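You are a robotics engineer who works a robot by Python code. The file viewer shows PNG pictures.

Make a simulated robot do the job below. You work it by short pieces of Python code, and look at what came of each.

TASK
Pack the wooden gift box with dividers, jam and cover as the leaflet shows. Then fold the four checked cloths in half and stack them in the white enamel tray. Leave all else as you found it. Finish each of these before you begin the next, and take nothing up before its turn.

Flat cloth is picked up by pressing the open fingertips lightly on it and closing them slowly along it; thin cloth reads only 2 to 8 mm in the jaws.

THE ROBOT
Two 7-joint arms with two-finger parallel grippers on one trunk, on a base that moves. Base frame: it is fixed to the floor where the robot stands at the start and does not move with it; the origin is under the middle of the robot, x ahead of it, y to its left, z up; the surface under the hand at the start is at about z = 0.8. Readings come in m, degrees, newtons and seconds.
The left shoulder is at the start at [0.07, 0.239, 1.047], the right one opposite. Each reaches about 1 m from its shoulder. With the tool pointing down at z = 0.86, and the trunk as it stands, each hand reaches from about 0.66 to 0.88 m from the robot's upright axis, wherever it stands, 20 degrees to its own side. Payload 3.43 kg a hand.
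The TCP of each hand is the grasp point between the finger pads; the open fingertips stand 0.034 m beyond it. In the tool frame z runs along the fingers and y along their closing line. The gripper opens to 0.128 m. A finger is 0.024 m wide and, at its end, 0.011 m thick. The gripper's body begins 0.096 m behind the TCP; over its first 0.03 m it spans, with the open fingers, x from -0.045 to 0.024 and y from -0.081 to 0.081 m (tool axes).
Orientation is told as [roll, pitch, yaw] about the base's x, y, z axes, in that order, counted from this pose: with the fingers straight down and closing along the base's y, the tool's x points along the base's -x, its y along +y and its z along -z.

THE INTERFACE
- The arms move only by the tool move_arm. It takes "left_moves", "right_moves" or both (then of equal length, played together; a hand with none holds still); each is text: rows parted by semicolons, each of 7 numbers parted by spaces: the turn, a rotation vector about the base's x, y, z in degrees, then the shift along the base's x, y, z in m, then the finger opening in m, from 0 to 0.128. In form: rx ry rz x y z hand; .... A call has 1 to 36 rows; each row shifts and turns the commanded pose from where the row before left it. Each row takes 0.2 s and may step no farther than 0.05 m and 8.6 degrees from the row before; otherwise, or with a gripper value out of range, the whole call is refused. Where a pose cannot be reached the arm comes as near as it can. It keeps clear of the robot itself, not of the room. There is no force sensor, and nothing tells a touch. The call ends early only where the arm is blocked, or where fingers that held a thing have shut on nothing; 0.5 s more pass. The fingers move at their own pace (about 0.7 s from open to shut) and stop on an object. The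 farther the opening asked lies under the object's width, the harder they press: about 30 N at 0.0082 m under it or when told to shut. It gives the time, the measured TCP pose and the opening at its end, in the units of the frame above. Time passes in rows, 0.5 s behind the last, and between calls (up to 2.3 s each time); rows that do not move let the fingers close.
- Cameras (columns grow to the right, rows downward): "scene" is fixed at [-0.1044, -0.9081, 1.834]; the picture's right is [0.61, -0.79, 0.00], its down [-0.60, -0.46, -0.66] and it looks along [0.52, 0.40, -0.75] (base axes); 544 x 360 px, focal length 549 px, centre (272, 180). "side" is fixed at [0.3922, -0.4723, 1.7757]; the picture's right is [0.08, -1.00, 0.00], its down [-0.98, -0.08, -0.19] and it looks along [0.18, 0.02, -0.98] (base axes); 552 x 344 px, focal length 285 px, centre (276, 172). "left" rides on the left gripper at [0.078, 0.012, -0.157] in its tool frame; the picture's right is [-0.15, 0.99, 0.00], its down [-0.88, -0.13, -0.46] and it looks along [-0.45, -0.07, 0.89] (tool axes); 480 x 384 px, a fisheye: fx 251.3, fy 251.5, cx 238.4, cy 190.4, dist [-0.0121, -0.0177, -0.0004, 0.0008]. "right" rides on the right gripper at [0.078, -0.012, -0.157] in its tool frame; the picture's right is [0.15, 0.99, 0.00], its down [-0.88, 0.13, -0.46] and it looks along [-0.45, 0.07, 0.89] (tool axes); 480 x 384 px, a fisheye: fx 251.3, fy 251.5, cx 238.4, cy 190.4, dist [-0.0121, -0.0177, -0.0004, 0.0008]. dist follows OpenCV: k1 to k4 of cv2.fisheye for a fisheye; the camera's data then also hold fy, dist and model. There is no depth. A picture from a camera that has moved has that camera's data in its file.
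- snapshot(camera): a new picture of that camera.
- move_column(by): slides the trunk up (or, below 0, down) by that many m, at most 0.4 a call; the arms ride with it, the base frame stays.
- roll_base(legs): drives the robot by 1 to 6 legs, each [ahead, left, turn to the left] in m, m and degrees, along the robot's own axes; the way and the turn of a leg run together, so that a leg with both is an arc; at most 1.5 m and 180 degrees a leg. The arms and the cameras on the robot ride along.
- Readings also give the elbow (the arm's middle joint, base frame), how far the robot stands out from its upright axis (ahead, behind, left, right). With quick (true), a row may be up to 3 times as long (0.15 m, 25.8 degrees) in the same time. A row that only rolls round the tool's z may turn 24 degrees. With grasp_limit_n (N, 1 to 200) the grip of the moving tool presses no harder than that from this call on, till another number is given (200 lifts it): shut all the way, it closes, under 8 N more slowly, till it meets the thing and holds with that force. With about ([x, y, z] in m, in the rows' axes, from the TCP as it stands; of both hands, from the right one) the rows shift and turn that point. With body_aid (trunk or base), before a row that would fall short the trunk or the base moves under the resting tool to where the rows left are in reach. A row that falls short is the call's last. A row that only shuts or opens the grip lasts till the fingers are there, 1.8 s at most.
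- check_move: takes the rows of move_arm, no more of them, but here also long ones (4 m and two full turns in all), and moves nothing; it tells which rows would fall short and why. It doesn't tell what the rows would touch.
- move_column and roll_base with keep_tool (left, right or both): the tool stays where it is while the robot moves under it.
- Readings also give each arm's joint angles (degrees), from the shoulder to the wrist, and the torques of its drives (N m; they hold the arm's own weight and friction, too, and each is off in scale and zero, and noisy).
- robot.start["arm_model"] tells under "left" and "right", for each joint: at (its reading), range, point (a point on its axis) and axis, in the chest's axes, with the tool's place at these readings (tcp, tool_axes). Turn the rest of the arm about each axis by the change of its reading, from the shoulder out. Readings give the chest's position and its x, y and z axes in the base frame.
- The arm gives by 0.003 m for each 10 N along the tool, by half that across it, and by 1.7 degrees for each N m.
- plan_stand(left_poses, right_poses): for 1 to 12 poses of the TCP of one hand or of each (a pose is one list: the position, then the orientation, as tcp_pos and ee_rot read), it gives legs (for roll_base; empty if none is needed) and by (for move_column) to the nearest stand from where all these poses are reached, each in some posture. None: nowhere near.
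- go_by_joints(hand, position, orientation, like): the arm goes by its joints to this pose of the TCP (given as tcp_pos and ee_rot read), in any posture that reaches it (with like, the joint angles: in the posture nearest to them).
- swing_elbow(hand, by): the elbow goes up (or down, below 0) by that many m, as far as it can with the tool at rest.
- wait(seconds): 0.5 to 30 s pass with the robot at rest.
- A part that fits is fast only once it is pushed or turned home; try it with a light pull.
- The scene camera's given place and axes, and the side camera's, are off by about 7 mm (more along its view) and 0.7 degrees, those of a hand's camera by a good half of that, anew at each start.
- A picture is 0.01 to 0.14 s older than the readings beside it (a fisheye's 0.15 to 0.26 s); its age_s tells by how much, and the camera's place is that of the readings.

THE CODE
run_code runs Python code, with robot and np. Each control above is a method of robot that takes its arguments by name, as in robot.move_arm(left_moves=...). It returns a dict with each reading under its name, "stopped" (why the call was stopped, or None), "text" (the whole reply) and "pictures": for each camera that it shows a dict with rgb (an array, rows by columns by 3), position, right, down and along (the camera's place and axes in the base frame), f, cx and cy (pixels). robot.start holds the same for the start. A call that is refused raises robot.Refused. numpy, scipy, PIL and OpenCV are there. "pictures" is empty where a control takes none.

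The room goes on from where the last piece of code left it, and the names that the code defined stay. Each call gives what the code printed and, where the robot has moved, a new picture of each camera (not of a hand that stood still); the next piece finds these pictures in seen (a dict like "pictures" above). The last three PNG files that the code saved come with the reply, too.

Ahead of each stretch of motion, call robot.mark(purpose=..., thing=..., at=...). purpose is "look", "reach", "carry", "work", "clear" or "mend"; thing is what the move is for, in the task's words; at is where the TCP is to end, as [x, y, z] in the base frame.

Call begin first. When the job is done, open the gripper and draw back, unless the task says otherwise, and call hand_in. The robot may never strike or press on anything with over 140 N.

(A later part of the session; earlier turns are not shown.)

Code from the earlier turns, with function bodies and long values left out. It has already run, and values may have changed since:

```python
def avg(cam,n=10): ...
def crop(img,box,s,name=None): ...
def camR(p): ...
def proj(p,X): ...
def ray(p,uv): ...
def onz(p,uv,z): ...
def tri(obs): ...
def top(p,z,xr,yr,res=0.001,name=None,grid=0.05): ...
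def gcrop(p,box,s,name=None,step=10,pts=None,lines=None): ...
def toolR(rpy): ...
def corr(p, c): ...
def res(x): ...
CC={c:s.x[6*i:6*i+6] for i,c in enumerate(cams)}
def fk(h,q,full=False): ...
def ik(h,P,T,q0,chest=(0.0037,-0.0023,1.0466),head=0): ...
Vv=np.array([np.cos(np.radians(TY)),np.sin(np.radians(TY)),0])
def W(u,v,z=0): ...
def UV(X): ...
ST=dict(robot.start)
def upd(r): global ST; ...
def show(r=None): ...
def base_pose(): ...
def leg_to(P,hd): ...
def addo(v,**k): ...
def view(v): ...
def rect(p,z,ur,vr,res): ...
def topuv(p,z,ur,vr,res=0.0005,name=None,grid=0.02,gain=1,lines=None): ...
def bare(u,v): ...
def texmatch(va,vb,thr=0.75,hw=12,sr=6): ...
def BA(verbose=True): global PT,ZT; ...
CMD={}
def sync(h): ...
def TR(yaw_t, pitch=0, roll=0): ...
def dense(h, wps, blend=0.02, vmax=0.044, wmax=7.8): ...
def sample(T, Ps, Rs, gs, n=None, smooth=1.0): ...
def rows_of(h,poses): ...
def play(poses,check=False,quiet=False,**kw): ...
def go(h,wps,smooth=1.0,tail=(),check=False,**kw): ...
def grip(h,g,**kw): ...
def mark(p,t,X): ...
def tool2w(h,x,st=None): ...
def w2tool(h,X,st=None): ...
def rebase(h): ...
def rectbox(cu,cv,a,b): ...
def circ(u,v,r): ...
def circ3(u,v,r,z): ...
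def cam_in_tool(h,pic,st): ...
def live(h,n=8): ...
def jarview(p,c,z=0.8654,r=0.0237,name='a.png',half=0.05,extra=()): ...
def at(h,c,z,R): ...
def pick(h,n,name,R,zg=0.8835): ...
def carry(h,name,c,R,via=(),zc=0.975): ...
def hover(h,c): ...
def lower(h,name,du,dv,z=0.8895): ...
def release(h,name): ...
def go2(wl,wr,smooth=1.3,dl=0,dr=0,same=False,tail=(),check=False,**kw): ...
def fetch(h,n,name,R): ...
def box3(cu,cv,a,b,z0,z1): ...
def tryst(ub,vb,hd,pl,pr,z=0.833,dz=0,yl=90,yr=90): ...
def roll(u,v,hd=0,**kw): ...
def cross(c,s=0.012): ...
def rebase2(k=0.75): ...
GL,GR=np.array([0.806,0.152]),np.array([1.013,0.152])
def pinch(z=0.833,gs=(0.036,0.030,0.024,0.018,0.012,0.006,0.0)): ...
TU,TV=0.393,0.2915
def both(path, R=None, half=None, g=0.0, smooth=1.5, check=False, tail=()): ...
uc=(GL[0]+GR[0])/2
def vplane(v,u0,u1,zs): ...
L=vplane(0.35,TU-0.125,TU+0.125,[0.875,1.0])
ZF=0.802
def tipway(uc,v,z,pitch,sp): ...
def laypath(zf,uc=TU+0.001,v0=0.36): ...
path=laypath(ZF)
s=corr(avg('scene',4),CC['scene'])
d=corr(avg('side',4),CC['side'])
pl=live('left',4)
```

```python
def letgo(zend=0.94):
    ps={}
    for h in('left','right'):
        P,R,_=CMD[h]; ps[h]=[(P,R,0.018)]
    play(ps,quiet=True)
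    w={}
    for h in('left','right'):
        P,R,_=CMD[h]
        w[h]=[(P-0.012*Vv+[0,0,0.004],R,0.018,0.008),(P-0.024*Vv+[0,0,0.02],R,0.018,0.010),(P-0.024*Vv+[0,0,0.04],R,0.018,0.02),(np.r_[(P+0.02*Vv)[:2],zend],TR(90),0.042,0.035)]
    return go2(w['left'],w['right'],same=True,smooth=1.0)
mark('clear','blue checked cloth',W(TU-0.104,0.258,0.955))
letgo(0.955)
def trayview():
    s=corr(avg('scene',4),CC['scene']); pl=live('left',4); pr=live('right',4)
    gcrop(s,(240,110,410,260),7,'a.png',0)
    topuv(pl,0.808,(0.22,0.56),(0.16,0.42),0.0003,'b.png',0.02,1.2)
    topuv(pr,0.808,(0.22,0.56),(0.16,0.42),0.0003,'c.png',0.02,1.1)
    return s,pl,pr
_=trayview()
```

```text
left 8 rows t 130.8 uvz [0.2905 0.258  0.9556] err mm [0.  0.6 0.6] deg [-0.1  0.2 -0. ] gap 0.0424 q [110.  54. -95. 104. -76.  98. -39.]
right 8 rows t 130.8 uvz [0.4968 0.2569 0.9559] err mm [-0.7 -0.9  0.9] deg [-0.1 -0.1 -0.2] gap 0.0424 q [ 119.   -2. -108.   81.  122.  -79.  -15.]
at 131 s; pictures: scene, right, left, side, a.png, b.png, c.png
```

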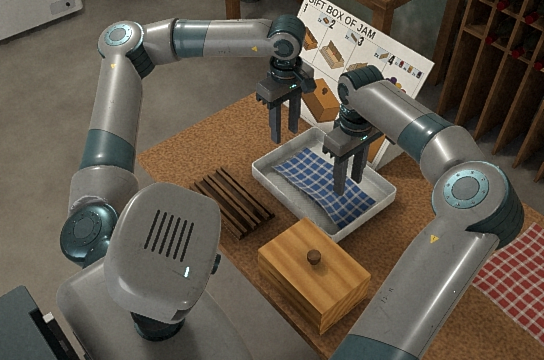

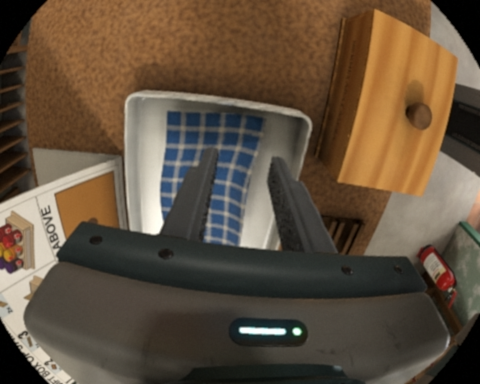

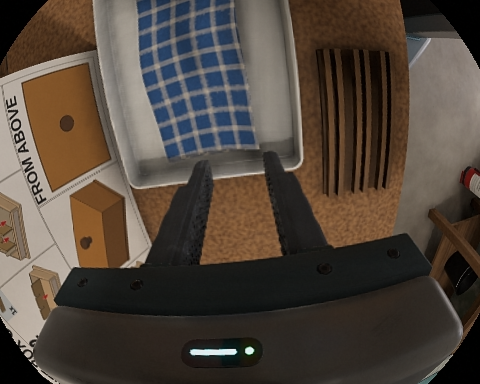

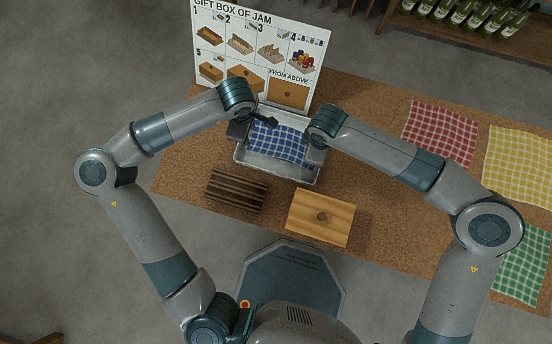

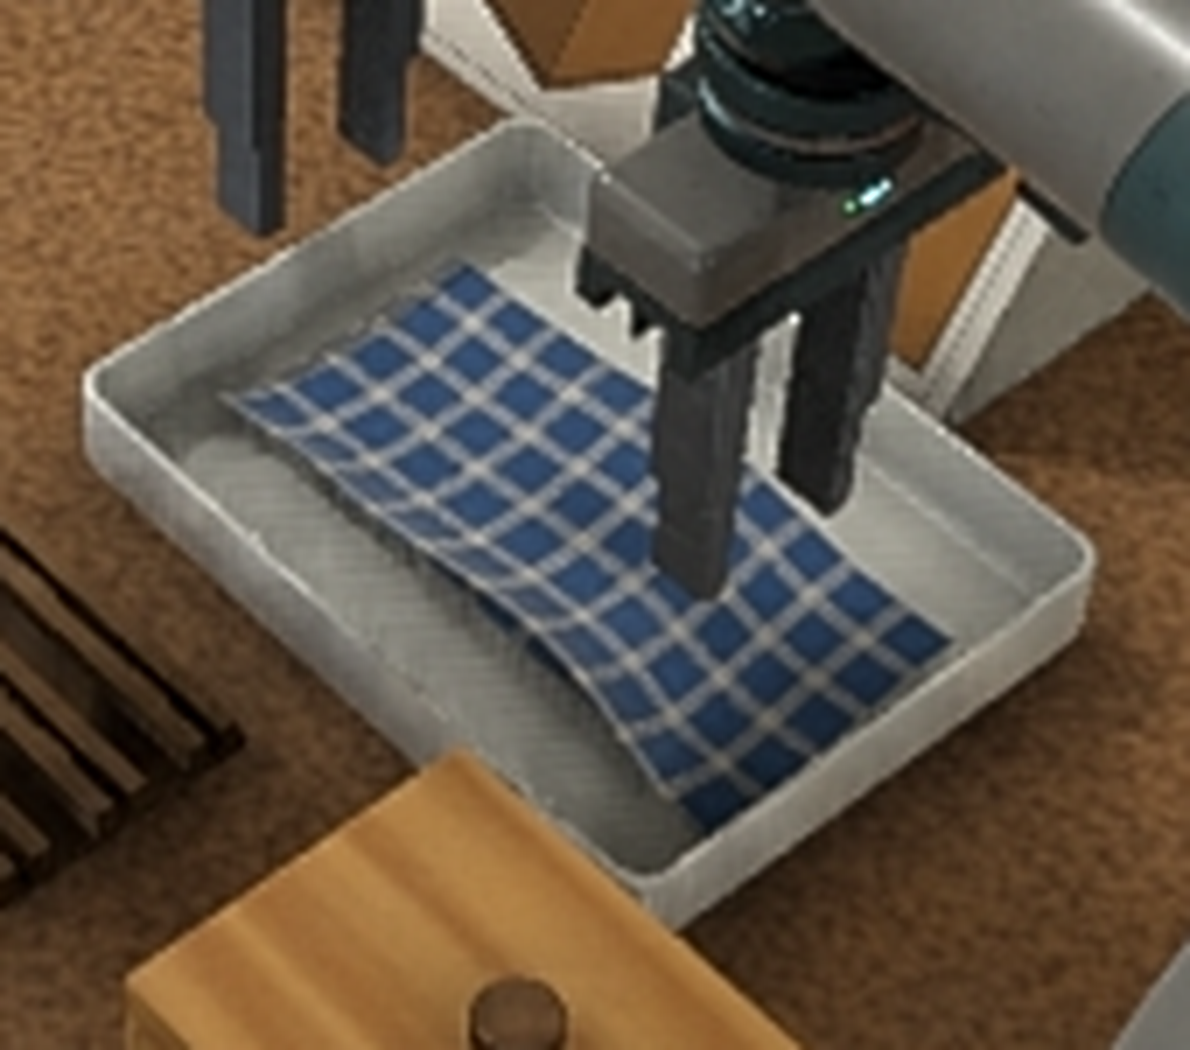

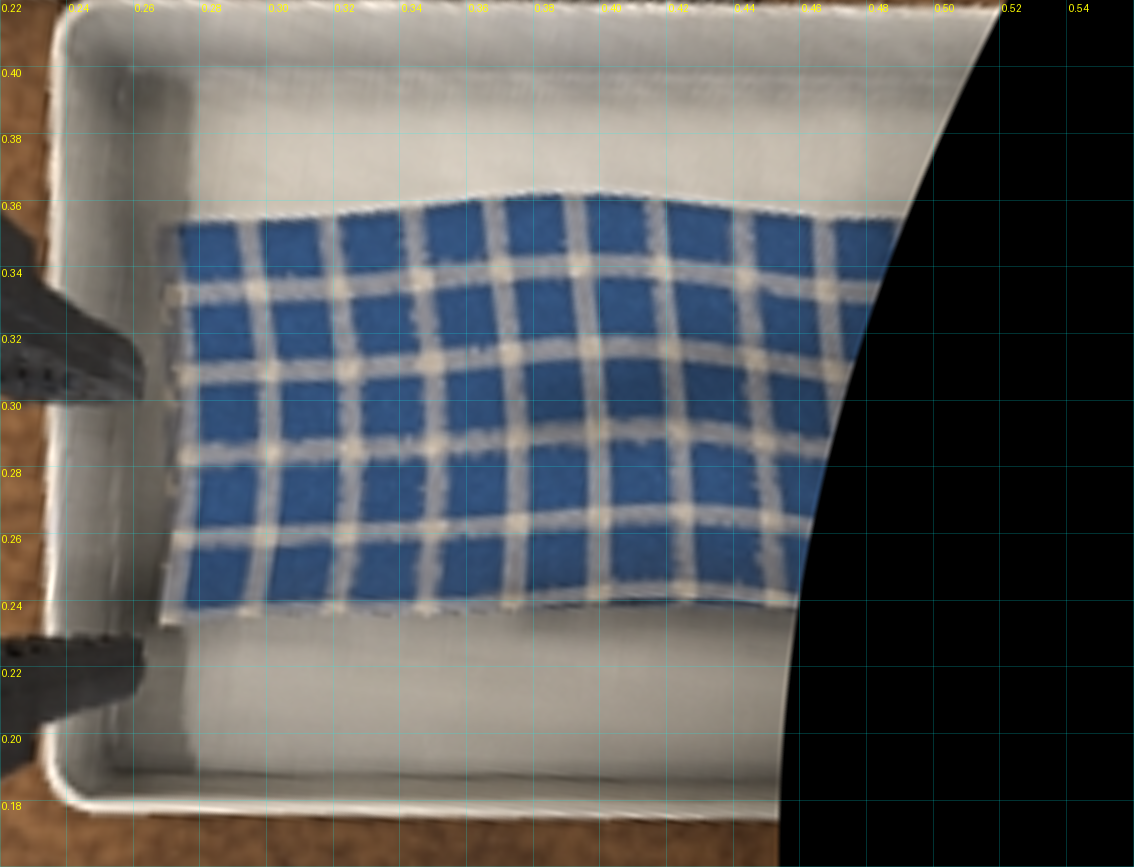

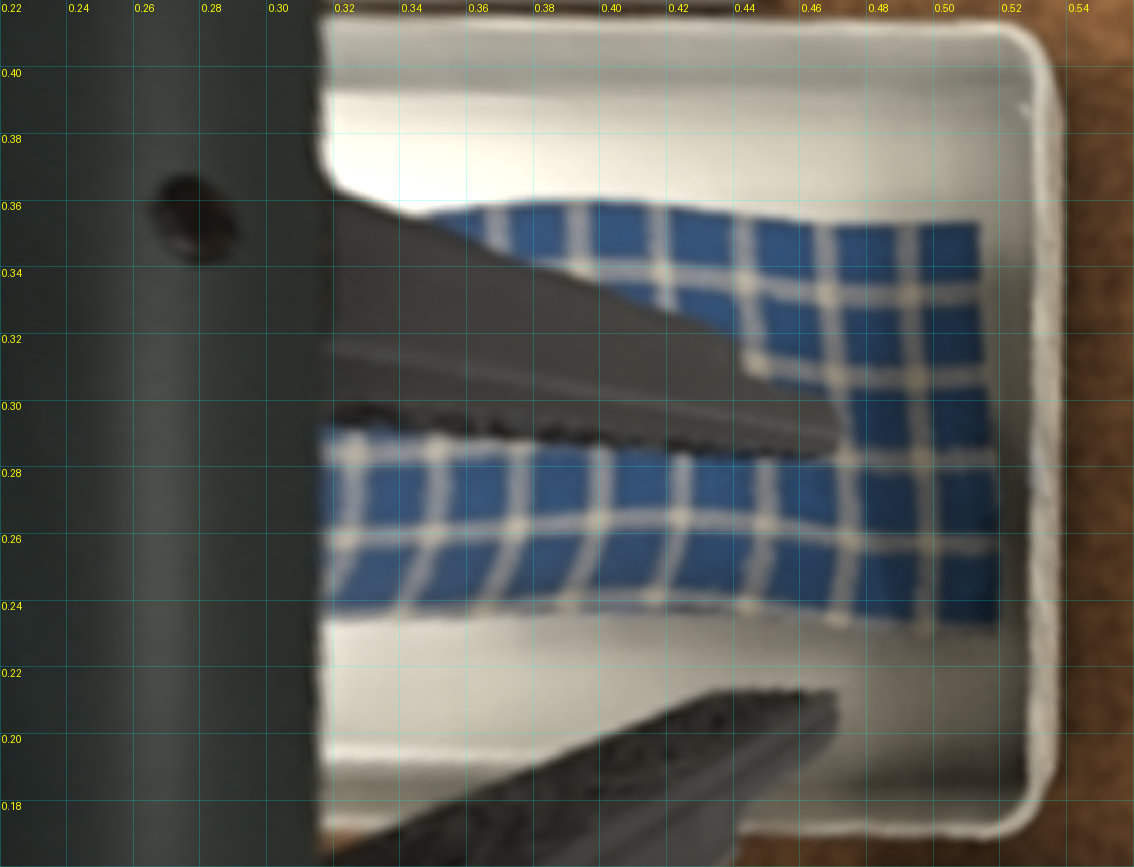

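```python
def pairR(GL,GR): return np.degrees(np.arctan2(GR[1]-GL[1],GR[0]-GL[0]))
def approach(GL,GR):
    R=TR(90+pairR(GL,GR))
    wl=[(at('left',GL,0.915,R),R,0.042),(at('left',GL,0.878,R),R,0.042,0.03)]; wr=[(at('right',GR,0.915,R),R,0.042),(at('right',GR,0.878,R),R,0.042,0.03)]
    r=go2(wl,wr,same=True,check=True)
    assert 'every row is in reach' in r['text']
    go2(wl,wr,same=True); rebase2()
    pl,pr=live('left',4),live('right',4)
    topuv(pl,0.8,(GL[0]-0.06,GL[0]+0.2),(GL[1]-0.15,GL[1]+0.15),0.0003,'a.png',0.02,1.1,lines=cross(GL)+cross(GR))
    topuv(pr,0.8,(GR[0]-0.14,GR[0]+0.12),(GR[1]-0.15,GR[1]+0.15),0.0003,'b.png',0.02,1.1,lines=cross(GL)+cross(GR))
    return pl,pr
GL,GR=np.array([0.808,0.470]),np.array([1.015,0.458])
mark('reach','red checked cloth',W(*GL,0.835))
roll(0.87,-0.295)
pl,pr=approach(GL,GR)
```

```text
base [ 0.8688 -0.2938] 0.1 t 133.1 None L [0.5415 0.2739 0.9555] R [0.7474 0.2733 0.9556]
every row is in reach
left 11 rows t 136.6 uvz [0.8082 0.4713 0.8778] err mm [ 0.1  0.3 -0.2] deg [ 0.2  0.  -0.1] gap 0.0424 q [ 98.   8. -96.  51. -81.  91. -50.]
right 11 rows t 136.6 uvz [1.0145 0.4595 0.8784] err mm [-0.6  0.1  0.4] deg [0.1 0.3 0. ] gap 0.0424 q [ 107.   17. -115.   62.  114.  -81.  -47.]
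at 137 s; pictures: scene, right, left, side, a.png, b.png
```

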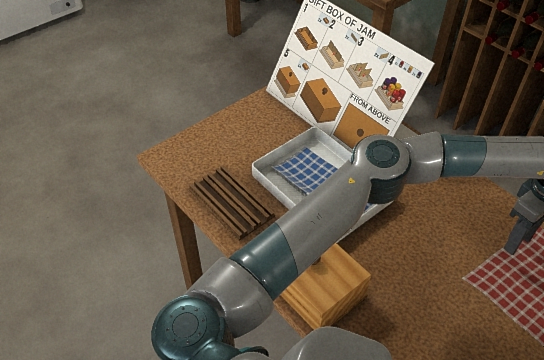

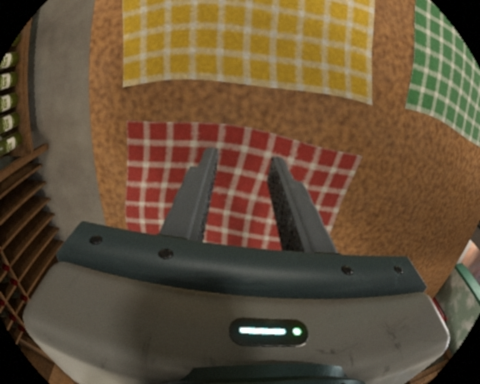

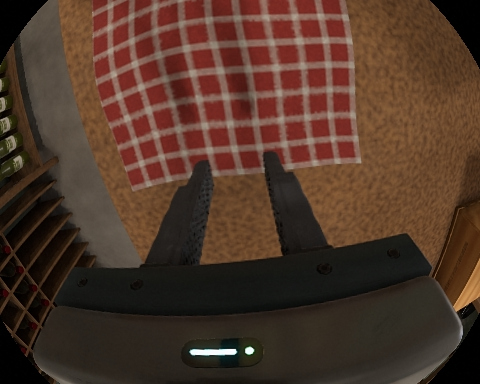

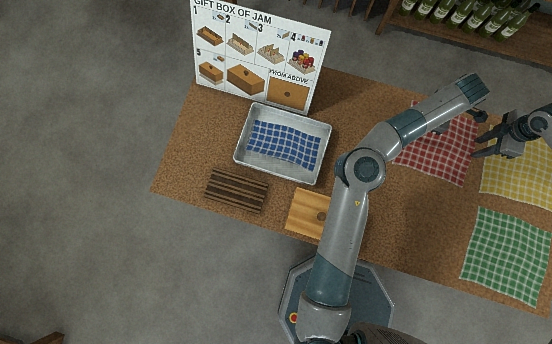

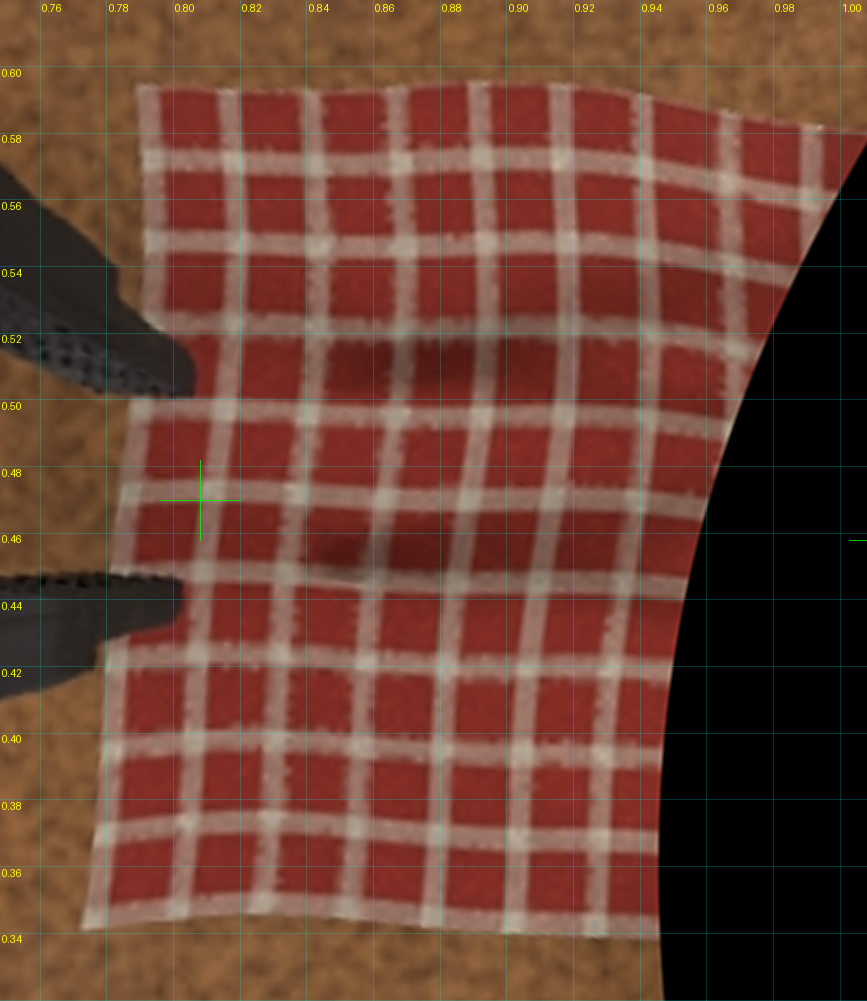

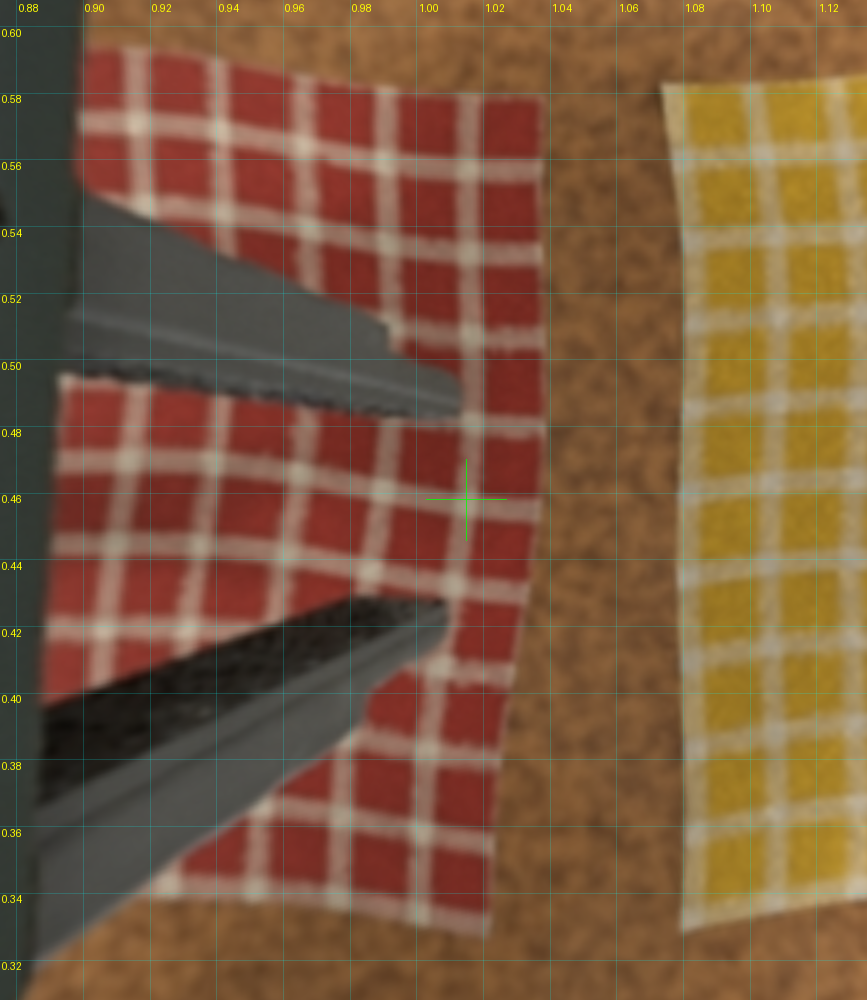

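```python
def takeup(GL,GR,name):
    R=TR(90+pairR(GL,GR))
    mark('reach',name,W(*GL,0.835))
    go2([(at('left',GL,0.847,R),R,0.042,0.02),(at('left',GL,0.8325,R),R,0.042,0.008)],[(at('right',GR,0.847,R),R,0.042,0.02),(at('right',GR,0.8325,R),R,0.042,0.008)],same=True,smooth=0.8)
    zs=[ST[h+'_tcp_pos'][2] for h in('left','right')]
    assert min(zs)>0.8335,zs
    mark('work',name,W(*GL,0.835)); pinch()
    pl,pr=live('left',2),live('right',2)
    gcrop(pl,(80,0,400,270),2.5,'a.png',0); gcrop(pr,(80,60,400,270),2.5,'b.png',0)
GL,GR=np.array([0.806,0.4695]),np.array([1.015,0.454])
takeup(GL,GR,'red checked cloth')
```

```text
left 5 rows t 138.0 uvz [0.8059 0.4702 0.8352] err mm [-0.1 -0.3  2.7] deg [ 0.3 -0.1  0. ] gap 0.0424 q [ 95.   8. -97.  53. -82.  88. -50.]
right 5 rows t 138.0 uvz [1.015  0.4551 0.8343] err mm [-0.1 -0.3  1.8] deg [0.  0.1 0.2] gap 0.0424 q [ 104.   18. -116.   65.  112.  -77.  -45.]
left 7 rows t 145.4 uvz [0.8059 0.4704 0.8352] err mm [-0.2 -0.1  2.2] deg [-0.  -0.1 -0.1] gap 0.0021 q [ 95.   9. -97.  53. -82.  88. -50.]
right 7 rows t 145.4 uvz [1.0147 0.4553 0.8344] err mm [-0.4 -0.1  1.4] deg [0.1 0.1 0.1] gap 0.0021 q [ 105.   18. -116.   65.  112.  -77.  -45.]
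at 145 s; pictures: scene, right, left, side, a.png, b.png
```

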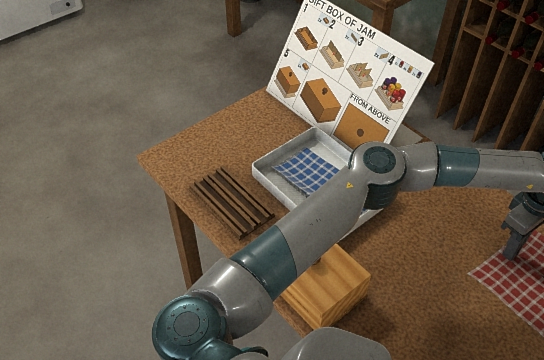

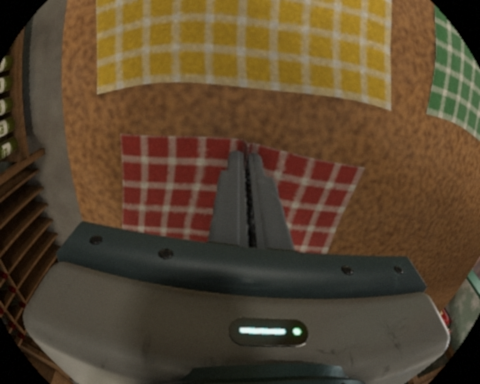

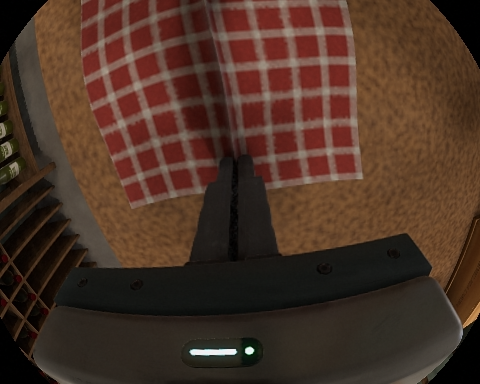

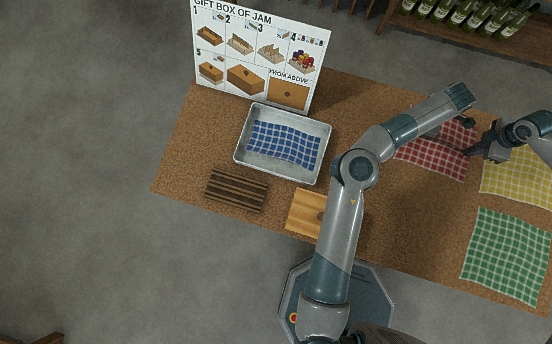

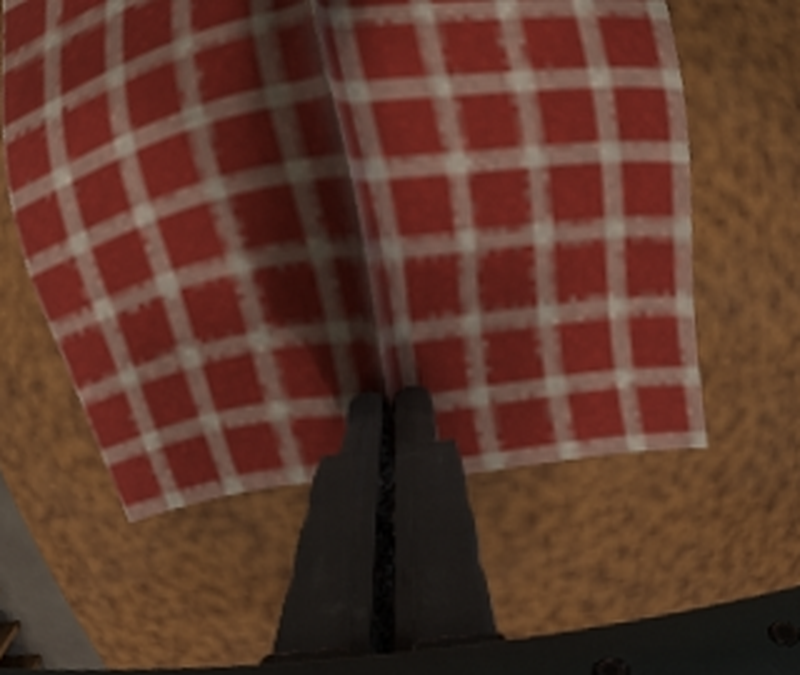

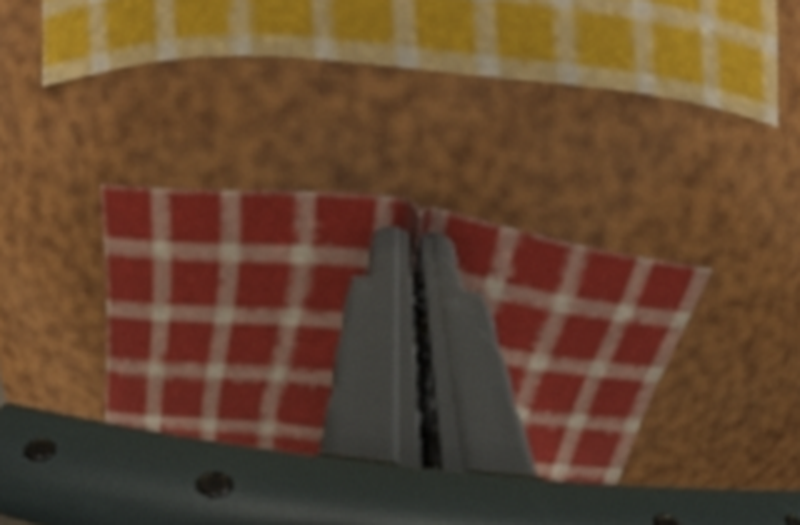

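```python
def pinch(z=0.8336,gs=(0.036,0.030,0.024,0.018,0.012,0.006,0.0)):
    return play({h:[(np.r_[CMD[h][0][:2],CMD[h][0][2]+(z-CMD[h][0][2])*(i+1)/len(gs)],CMD[h][1],g) for i,g in enumerate(gs)] for h in('left','right')})
def pairgo(path,half,smooth=2,check=False):
    # (u,v,z,speed,angle)
    wl=[];wr=[]
    for u,v,z,sp,a in path:
        R=TR(90+a); d=half*np.array([np.cos(np.radians(a)),np.sin(np.radians(a))]); c=np.array([u,v])
        wl.append((at('left',c-d,z,R),R,0,sp)); wr.append((at('right',c+d,z,R),R,0,sp))
    return go2(wl,wr,same=True,smooth=smooth,check=check)
def lift_to(GL,GR,u,v,name):
    global HALF
    c=(GL+GR)/2; a=pairR(GL,GR); HALF=np.linalg.norm(GR-GL)/2; d=np.array([u,v])-c; d1=c+d*min(1,0.04/np.linalg.norm(d))
    path=[(c[0],c[1],0.96,0.025,a),(d1[0],d1[1],1.02,0.03,a*0.7),(u,v,1.02,0.04,0)]
    r=pairgo(path,HALF,check=True); assert 'every row is in reach' in r['text']
    mark('carry',name,W(TU-0.104,0.238,0.853)); pairgo(path,HALF)
def hangview():
    s=corr(avg('scene',4),CC['scene']); d=corr(avg('side',4),CC['side']); c=UV((np.array(ST['left_tcp_pos'])+ST['right_tcp_pos'])/2); print(c)
    L=vplane(c[1]-0.001,c[0]-0.125,c[0]+0.125,[c[2]-0.14,c[2]-0.015])
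    gcrop(s,(270,60,410,200),7,'a.png',0,lines=L); gcrop(d,(225,70,350,190),8,'b.png',0,lines=L)
ub=UV([*base_pose()[0],0]); 
lift_to(GL,GR,TU+ub[0]-0.62,0.357,'red checked cloth')
roll(0.62,ub[1])
hangview()
```

```text
every row is in reach
left 16 rows t 150.0 uvz [0.5363 0.3581 1.0195] err mm [-0.7  0.1 -0.5] deg [ 0.1  0.1 -0.1] gap 0.0021 q [112.  43. -93.  82. -76. 104. -51.]
right 16 rows t 150.0 uvz [0.7466 0.3583 1.0196] err mm [ 0.  -0.1 -0.4] deg [ 0.1 -0.2  0.1] gap 0.0021 q [ 118.   -8. -107.   54.  124.  -91.  -32.]
base [ 0.613 -0.293] -0.4 t 152.6 None L [0.2911 0.3622 1.0196] R [0.501  0.3608 1.0194]
[0.3961 0.3615 1.0195]
at 153 s; pictures: scene, right, left, side, a.png, b.png
```

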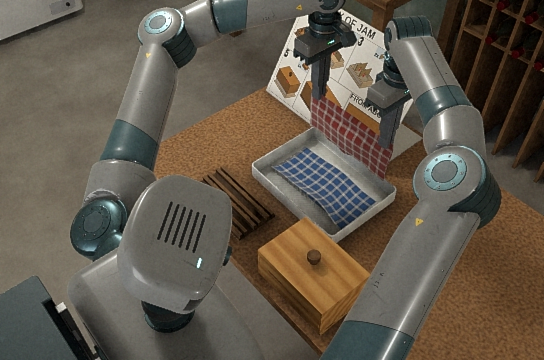

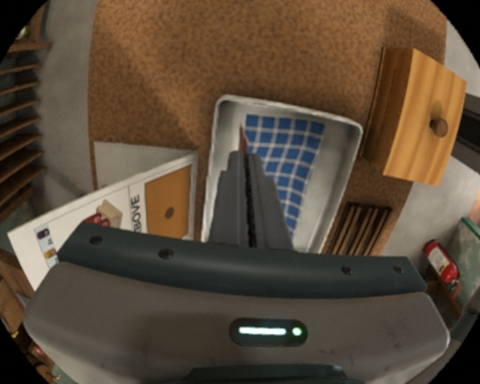

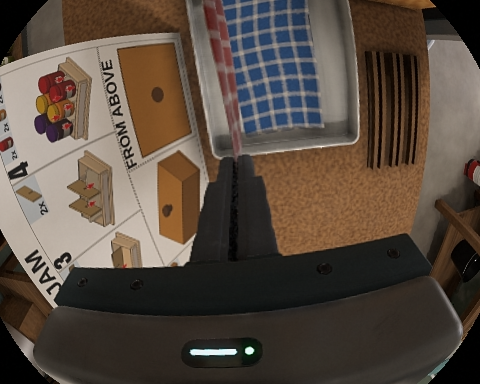

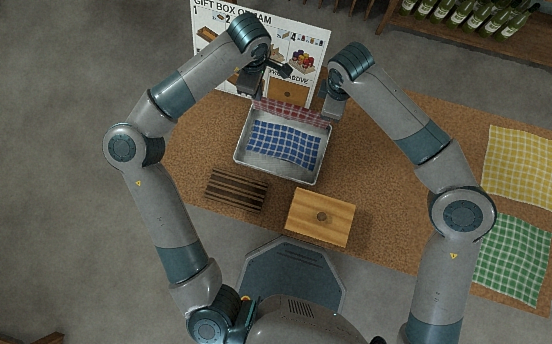

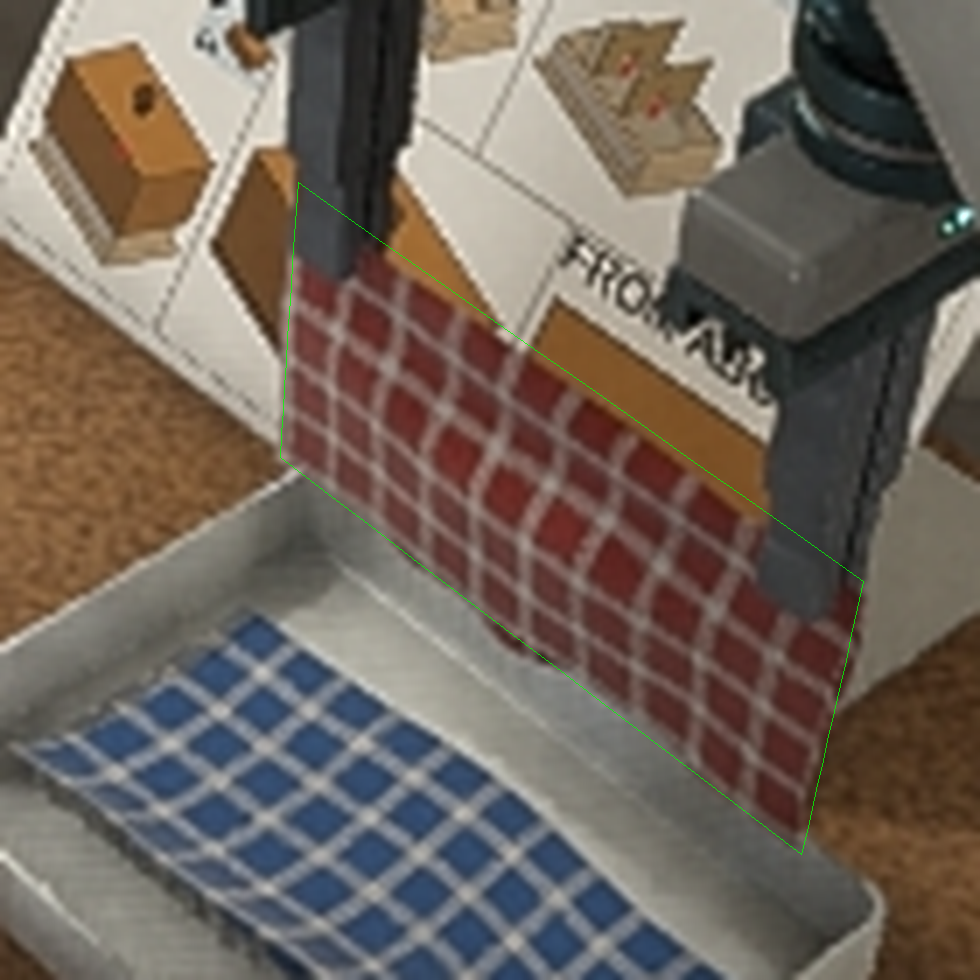

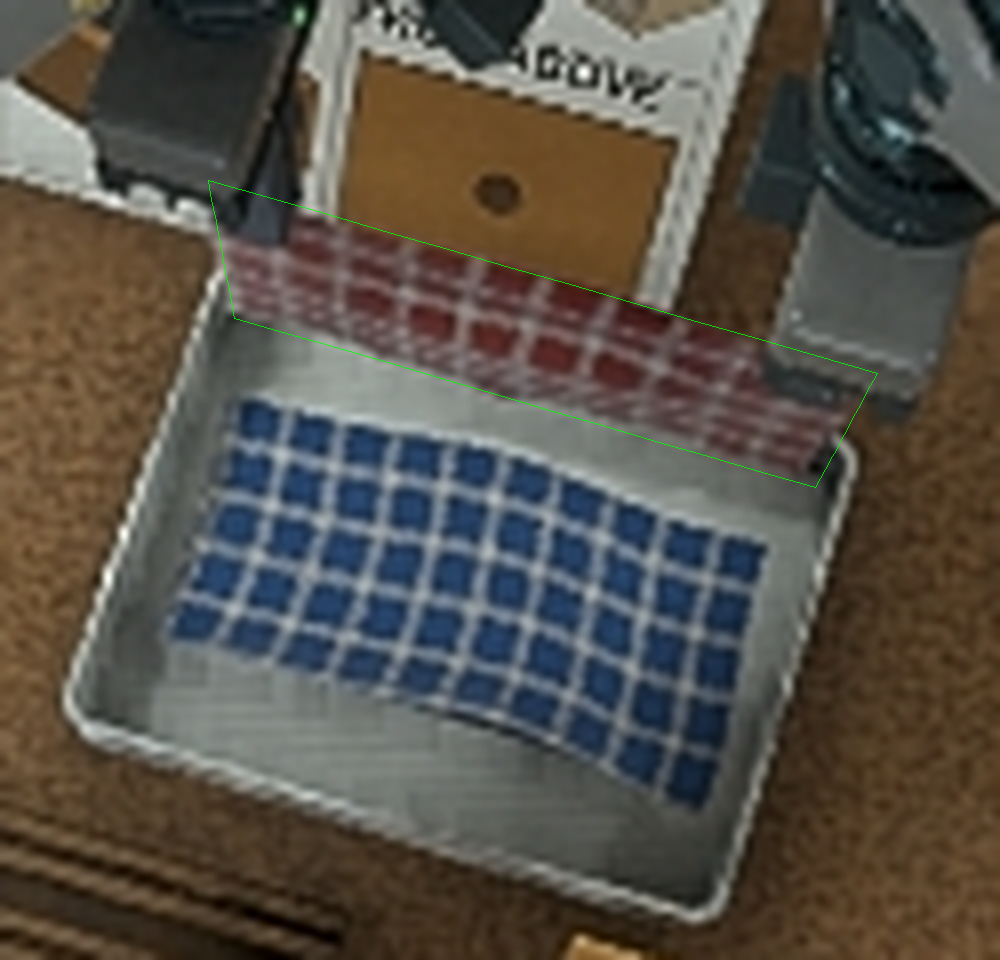

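```python
def lay(zf,name,v0=0.358,uc=TU+0.001):
    path=laypath(zf,uc,v0)
    r=both(path,half=HALF,check=True,smooth=1.2); assert 'every row is in reach' in r['text']
    mark('work',name,W(uc-HALF,path[-1][1],path[-1][2]))
    both(path,half=HALF,smooth=1.2)
lay(0.807,'red checked cloth',0.359)
pl=live('left',2); gcrop(pl,(40,0,340,240),3.5,'d.png',0)
assert ST['left_finger_gap']>0.001 and ST['right_finger_gap']>0.001
```

```text
every row is in reach
left 13 rows t 155.7 uvz [0.2893 0.2363 0.8527] err mm [ 0.1 -0.2  0.1] deg [ 0.1  0.2 -0.2] gap 0.0021 q [ 101.   65.  -97.  129. -101.   82.  -25.]
right 13 rows t 155.7 uvz [0.4988 0.2364 0.8532] err mm [ 0.  -0.4  0.4] deg [-0.   0.  -0.1] gap 0.0021 q [ 122.   -6. -119.  104.   98.  -58.   14.]
at 156 s; pictures: scene, right, left, side, d.png
```

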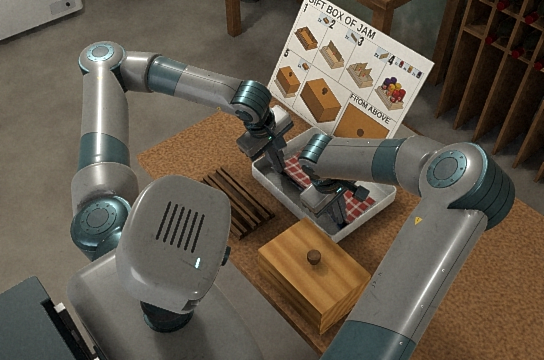

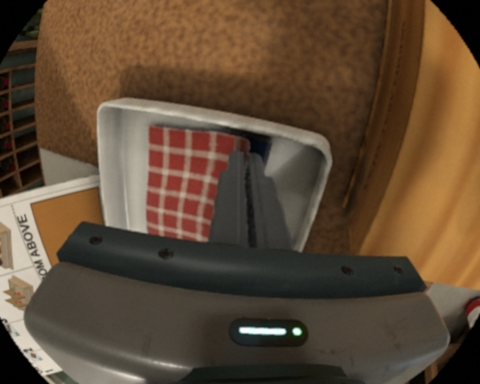

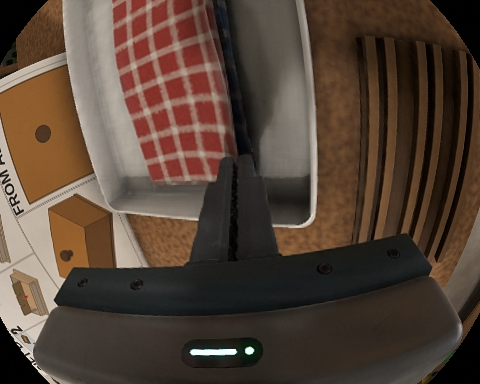

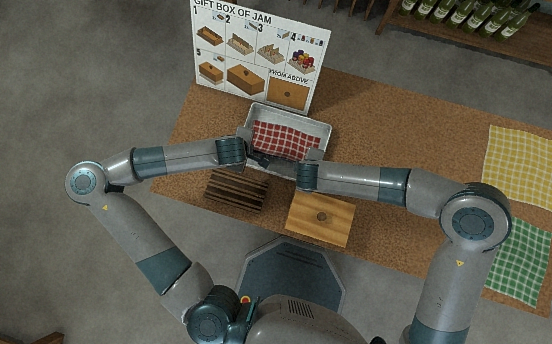

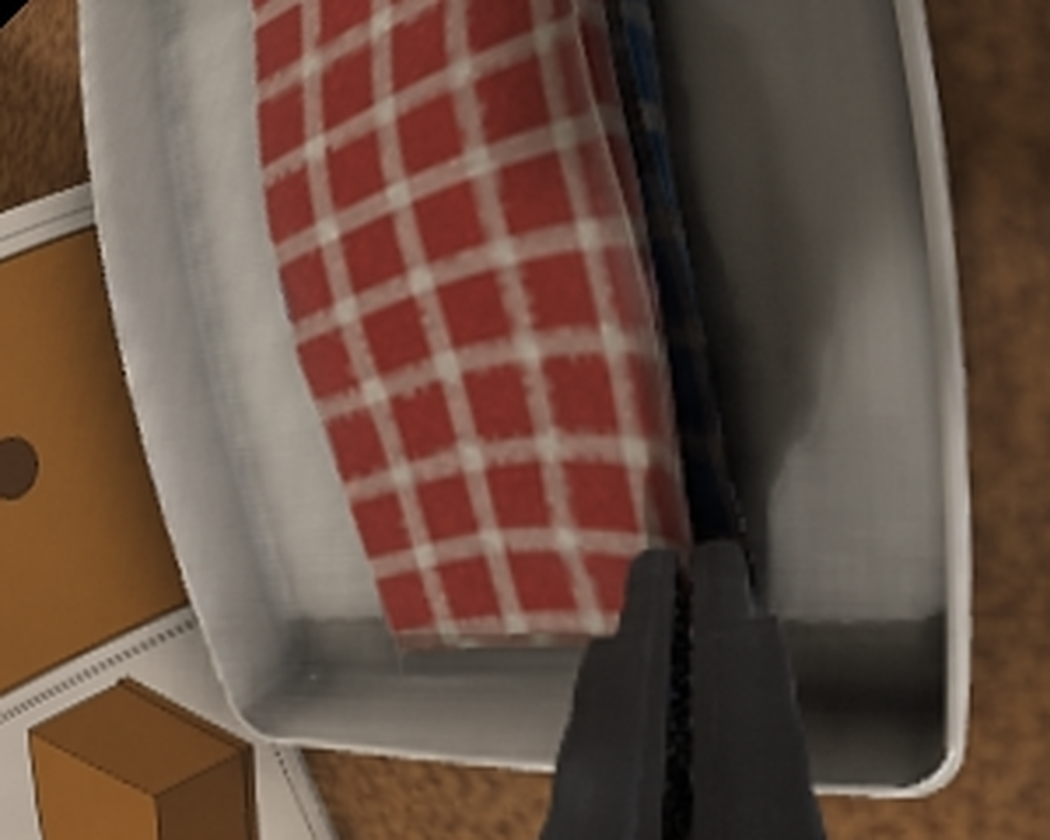

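```python
mark('clear','red checked cloth',W(TU-0.104,0.257,0.955))
letgo(0.955)
_=trayview()
```

```text
left 8 rows t 158.6 uvz [0.289  0.2561 0.9554] err mm [-0.2 -0.3  0.4] deg [-0.  -0.  -0.1] gap 0.0421 q [110.  56. -94. 109. -75.  99. -36.]
right 8 rows t 158.6 uvz [0.4988 0.2559 0.9549] err mm [ 0.  -0.9 -0.1] deg [0.2 0.1 0.3] gap 0.0424 q [ 120.   -1. -107.   84.  122.  -77.  -13.]
at 159 s; pictures: scene, right, left, side, a.png, b.png, c.png
```

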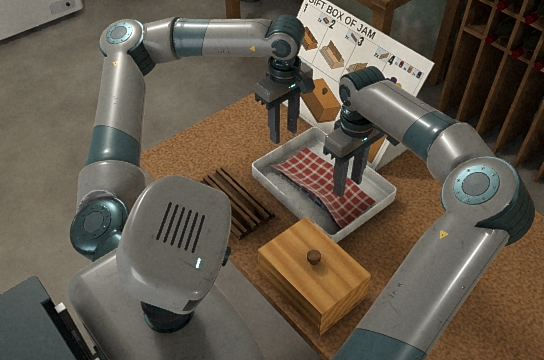

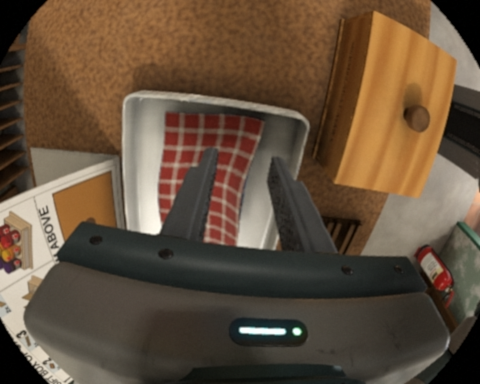

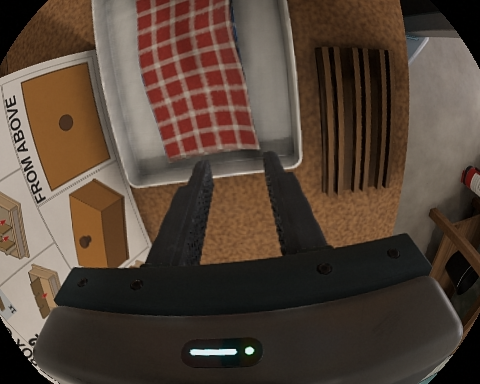

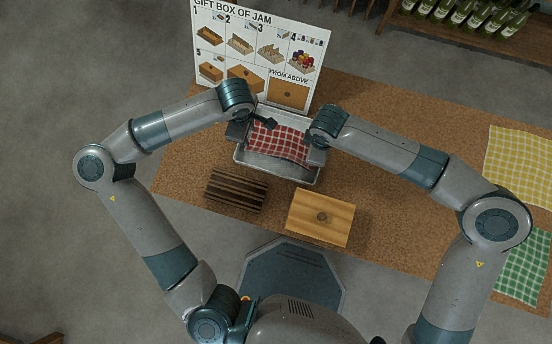

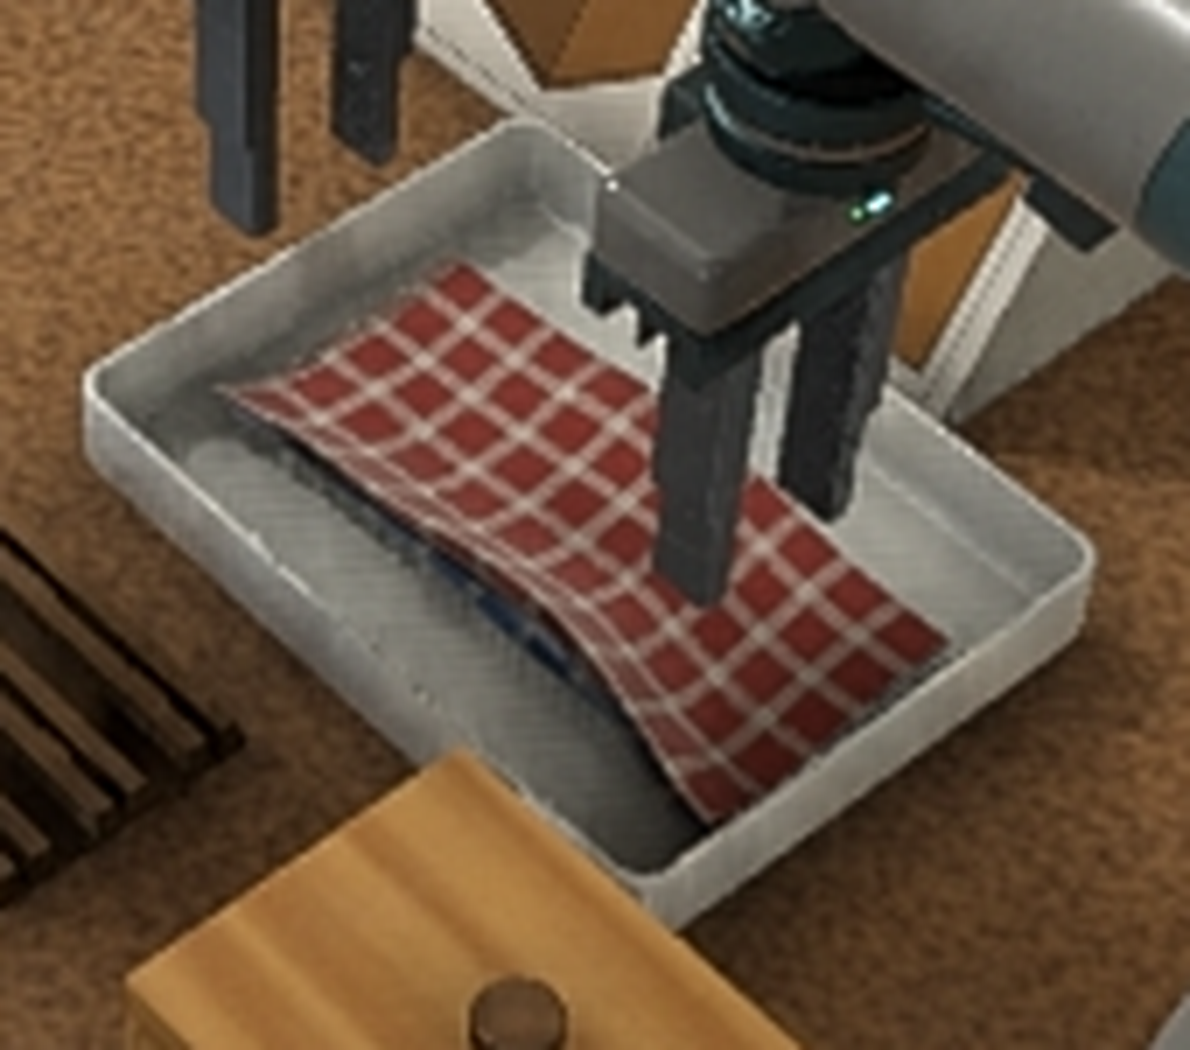

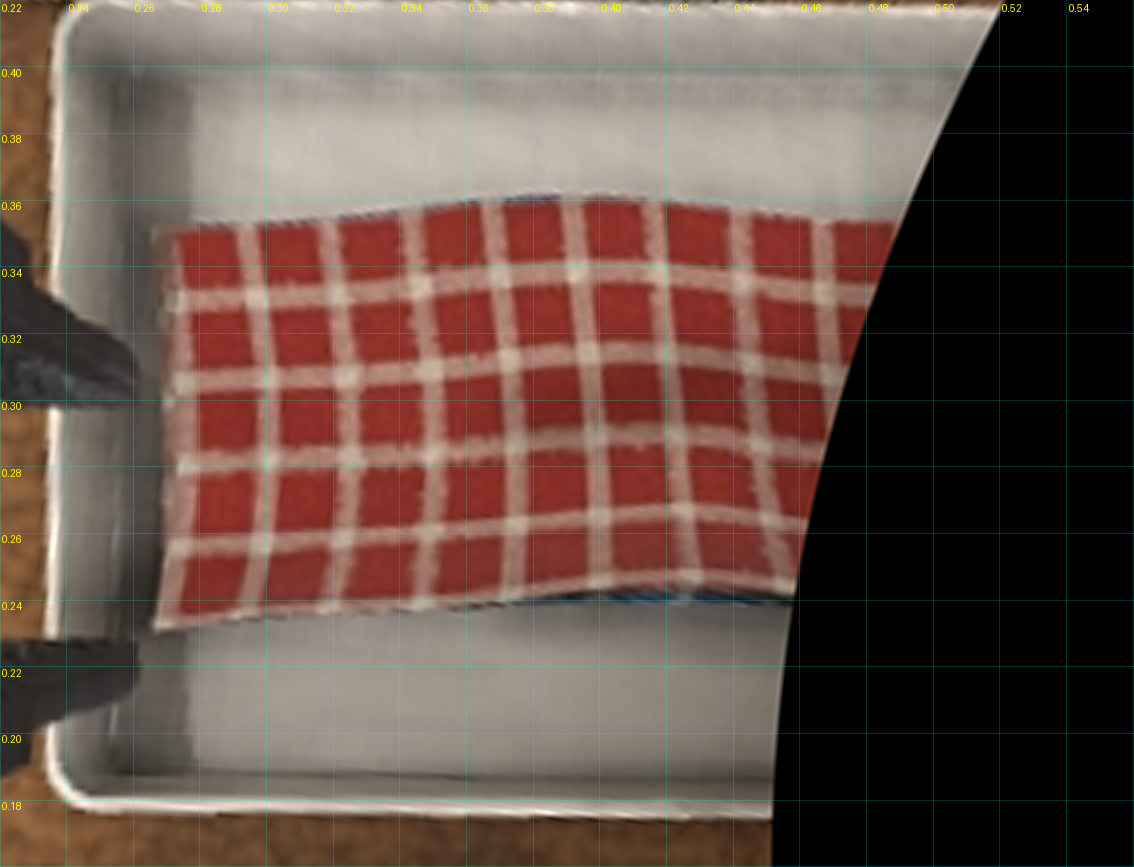

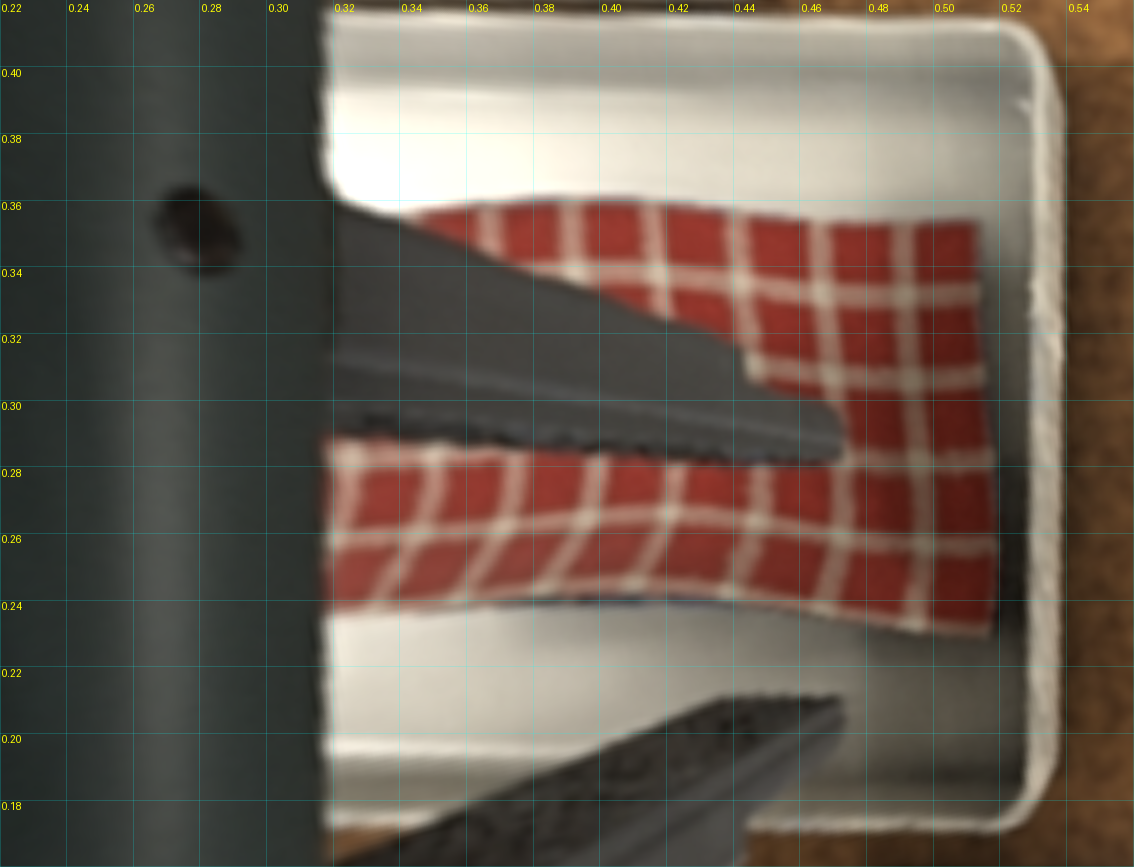

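```python
GL,GR=np.array([1.099,0.160]),np.array([1.308,0.143])
mark('reach','green checked cloth',W(*GL,0.835))
roll(0.98,-0.315)
pl,pr=approach(GL,GR)
d=corr(avg('side',6),CC['side']); topuv(d,0.81,(0.22,0.56),(0.16,0.42),0.0004,'c.png',0.02,1.1)
```

```text
base [ 0.9846 -0.3165] 0.0 t 161.6 None L [0.6527 0.2312 0.9552] R [0.8623 0.2328 0.9548]
every row is in reach
left 13 rows t 165.5 uvz [1.0991 0.1612 0.8771] err mm [-0.   0.2 -0.9] deg [-0.2  0.1  0.2] gap 0.0421 q [104.   2. -94. 101. -77.  83.   3.]
right 13 rows t 165.5 uvz [1.3082 0.1445 0.8786] err mm [0.1 0.1 0.6] deg [ 0.2  0.2 -0. ] gap 0.0424 q [ 127.   60. -124.  128.  104.  -79.  -24.]
at 166 s; pictures: scene, right, left, side, a.png, b.png, c.png
```

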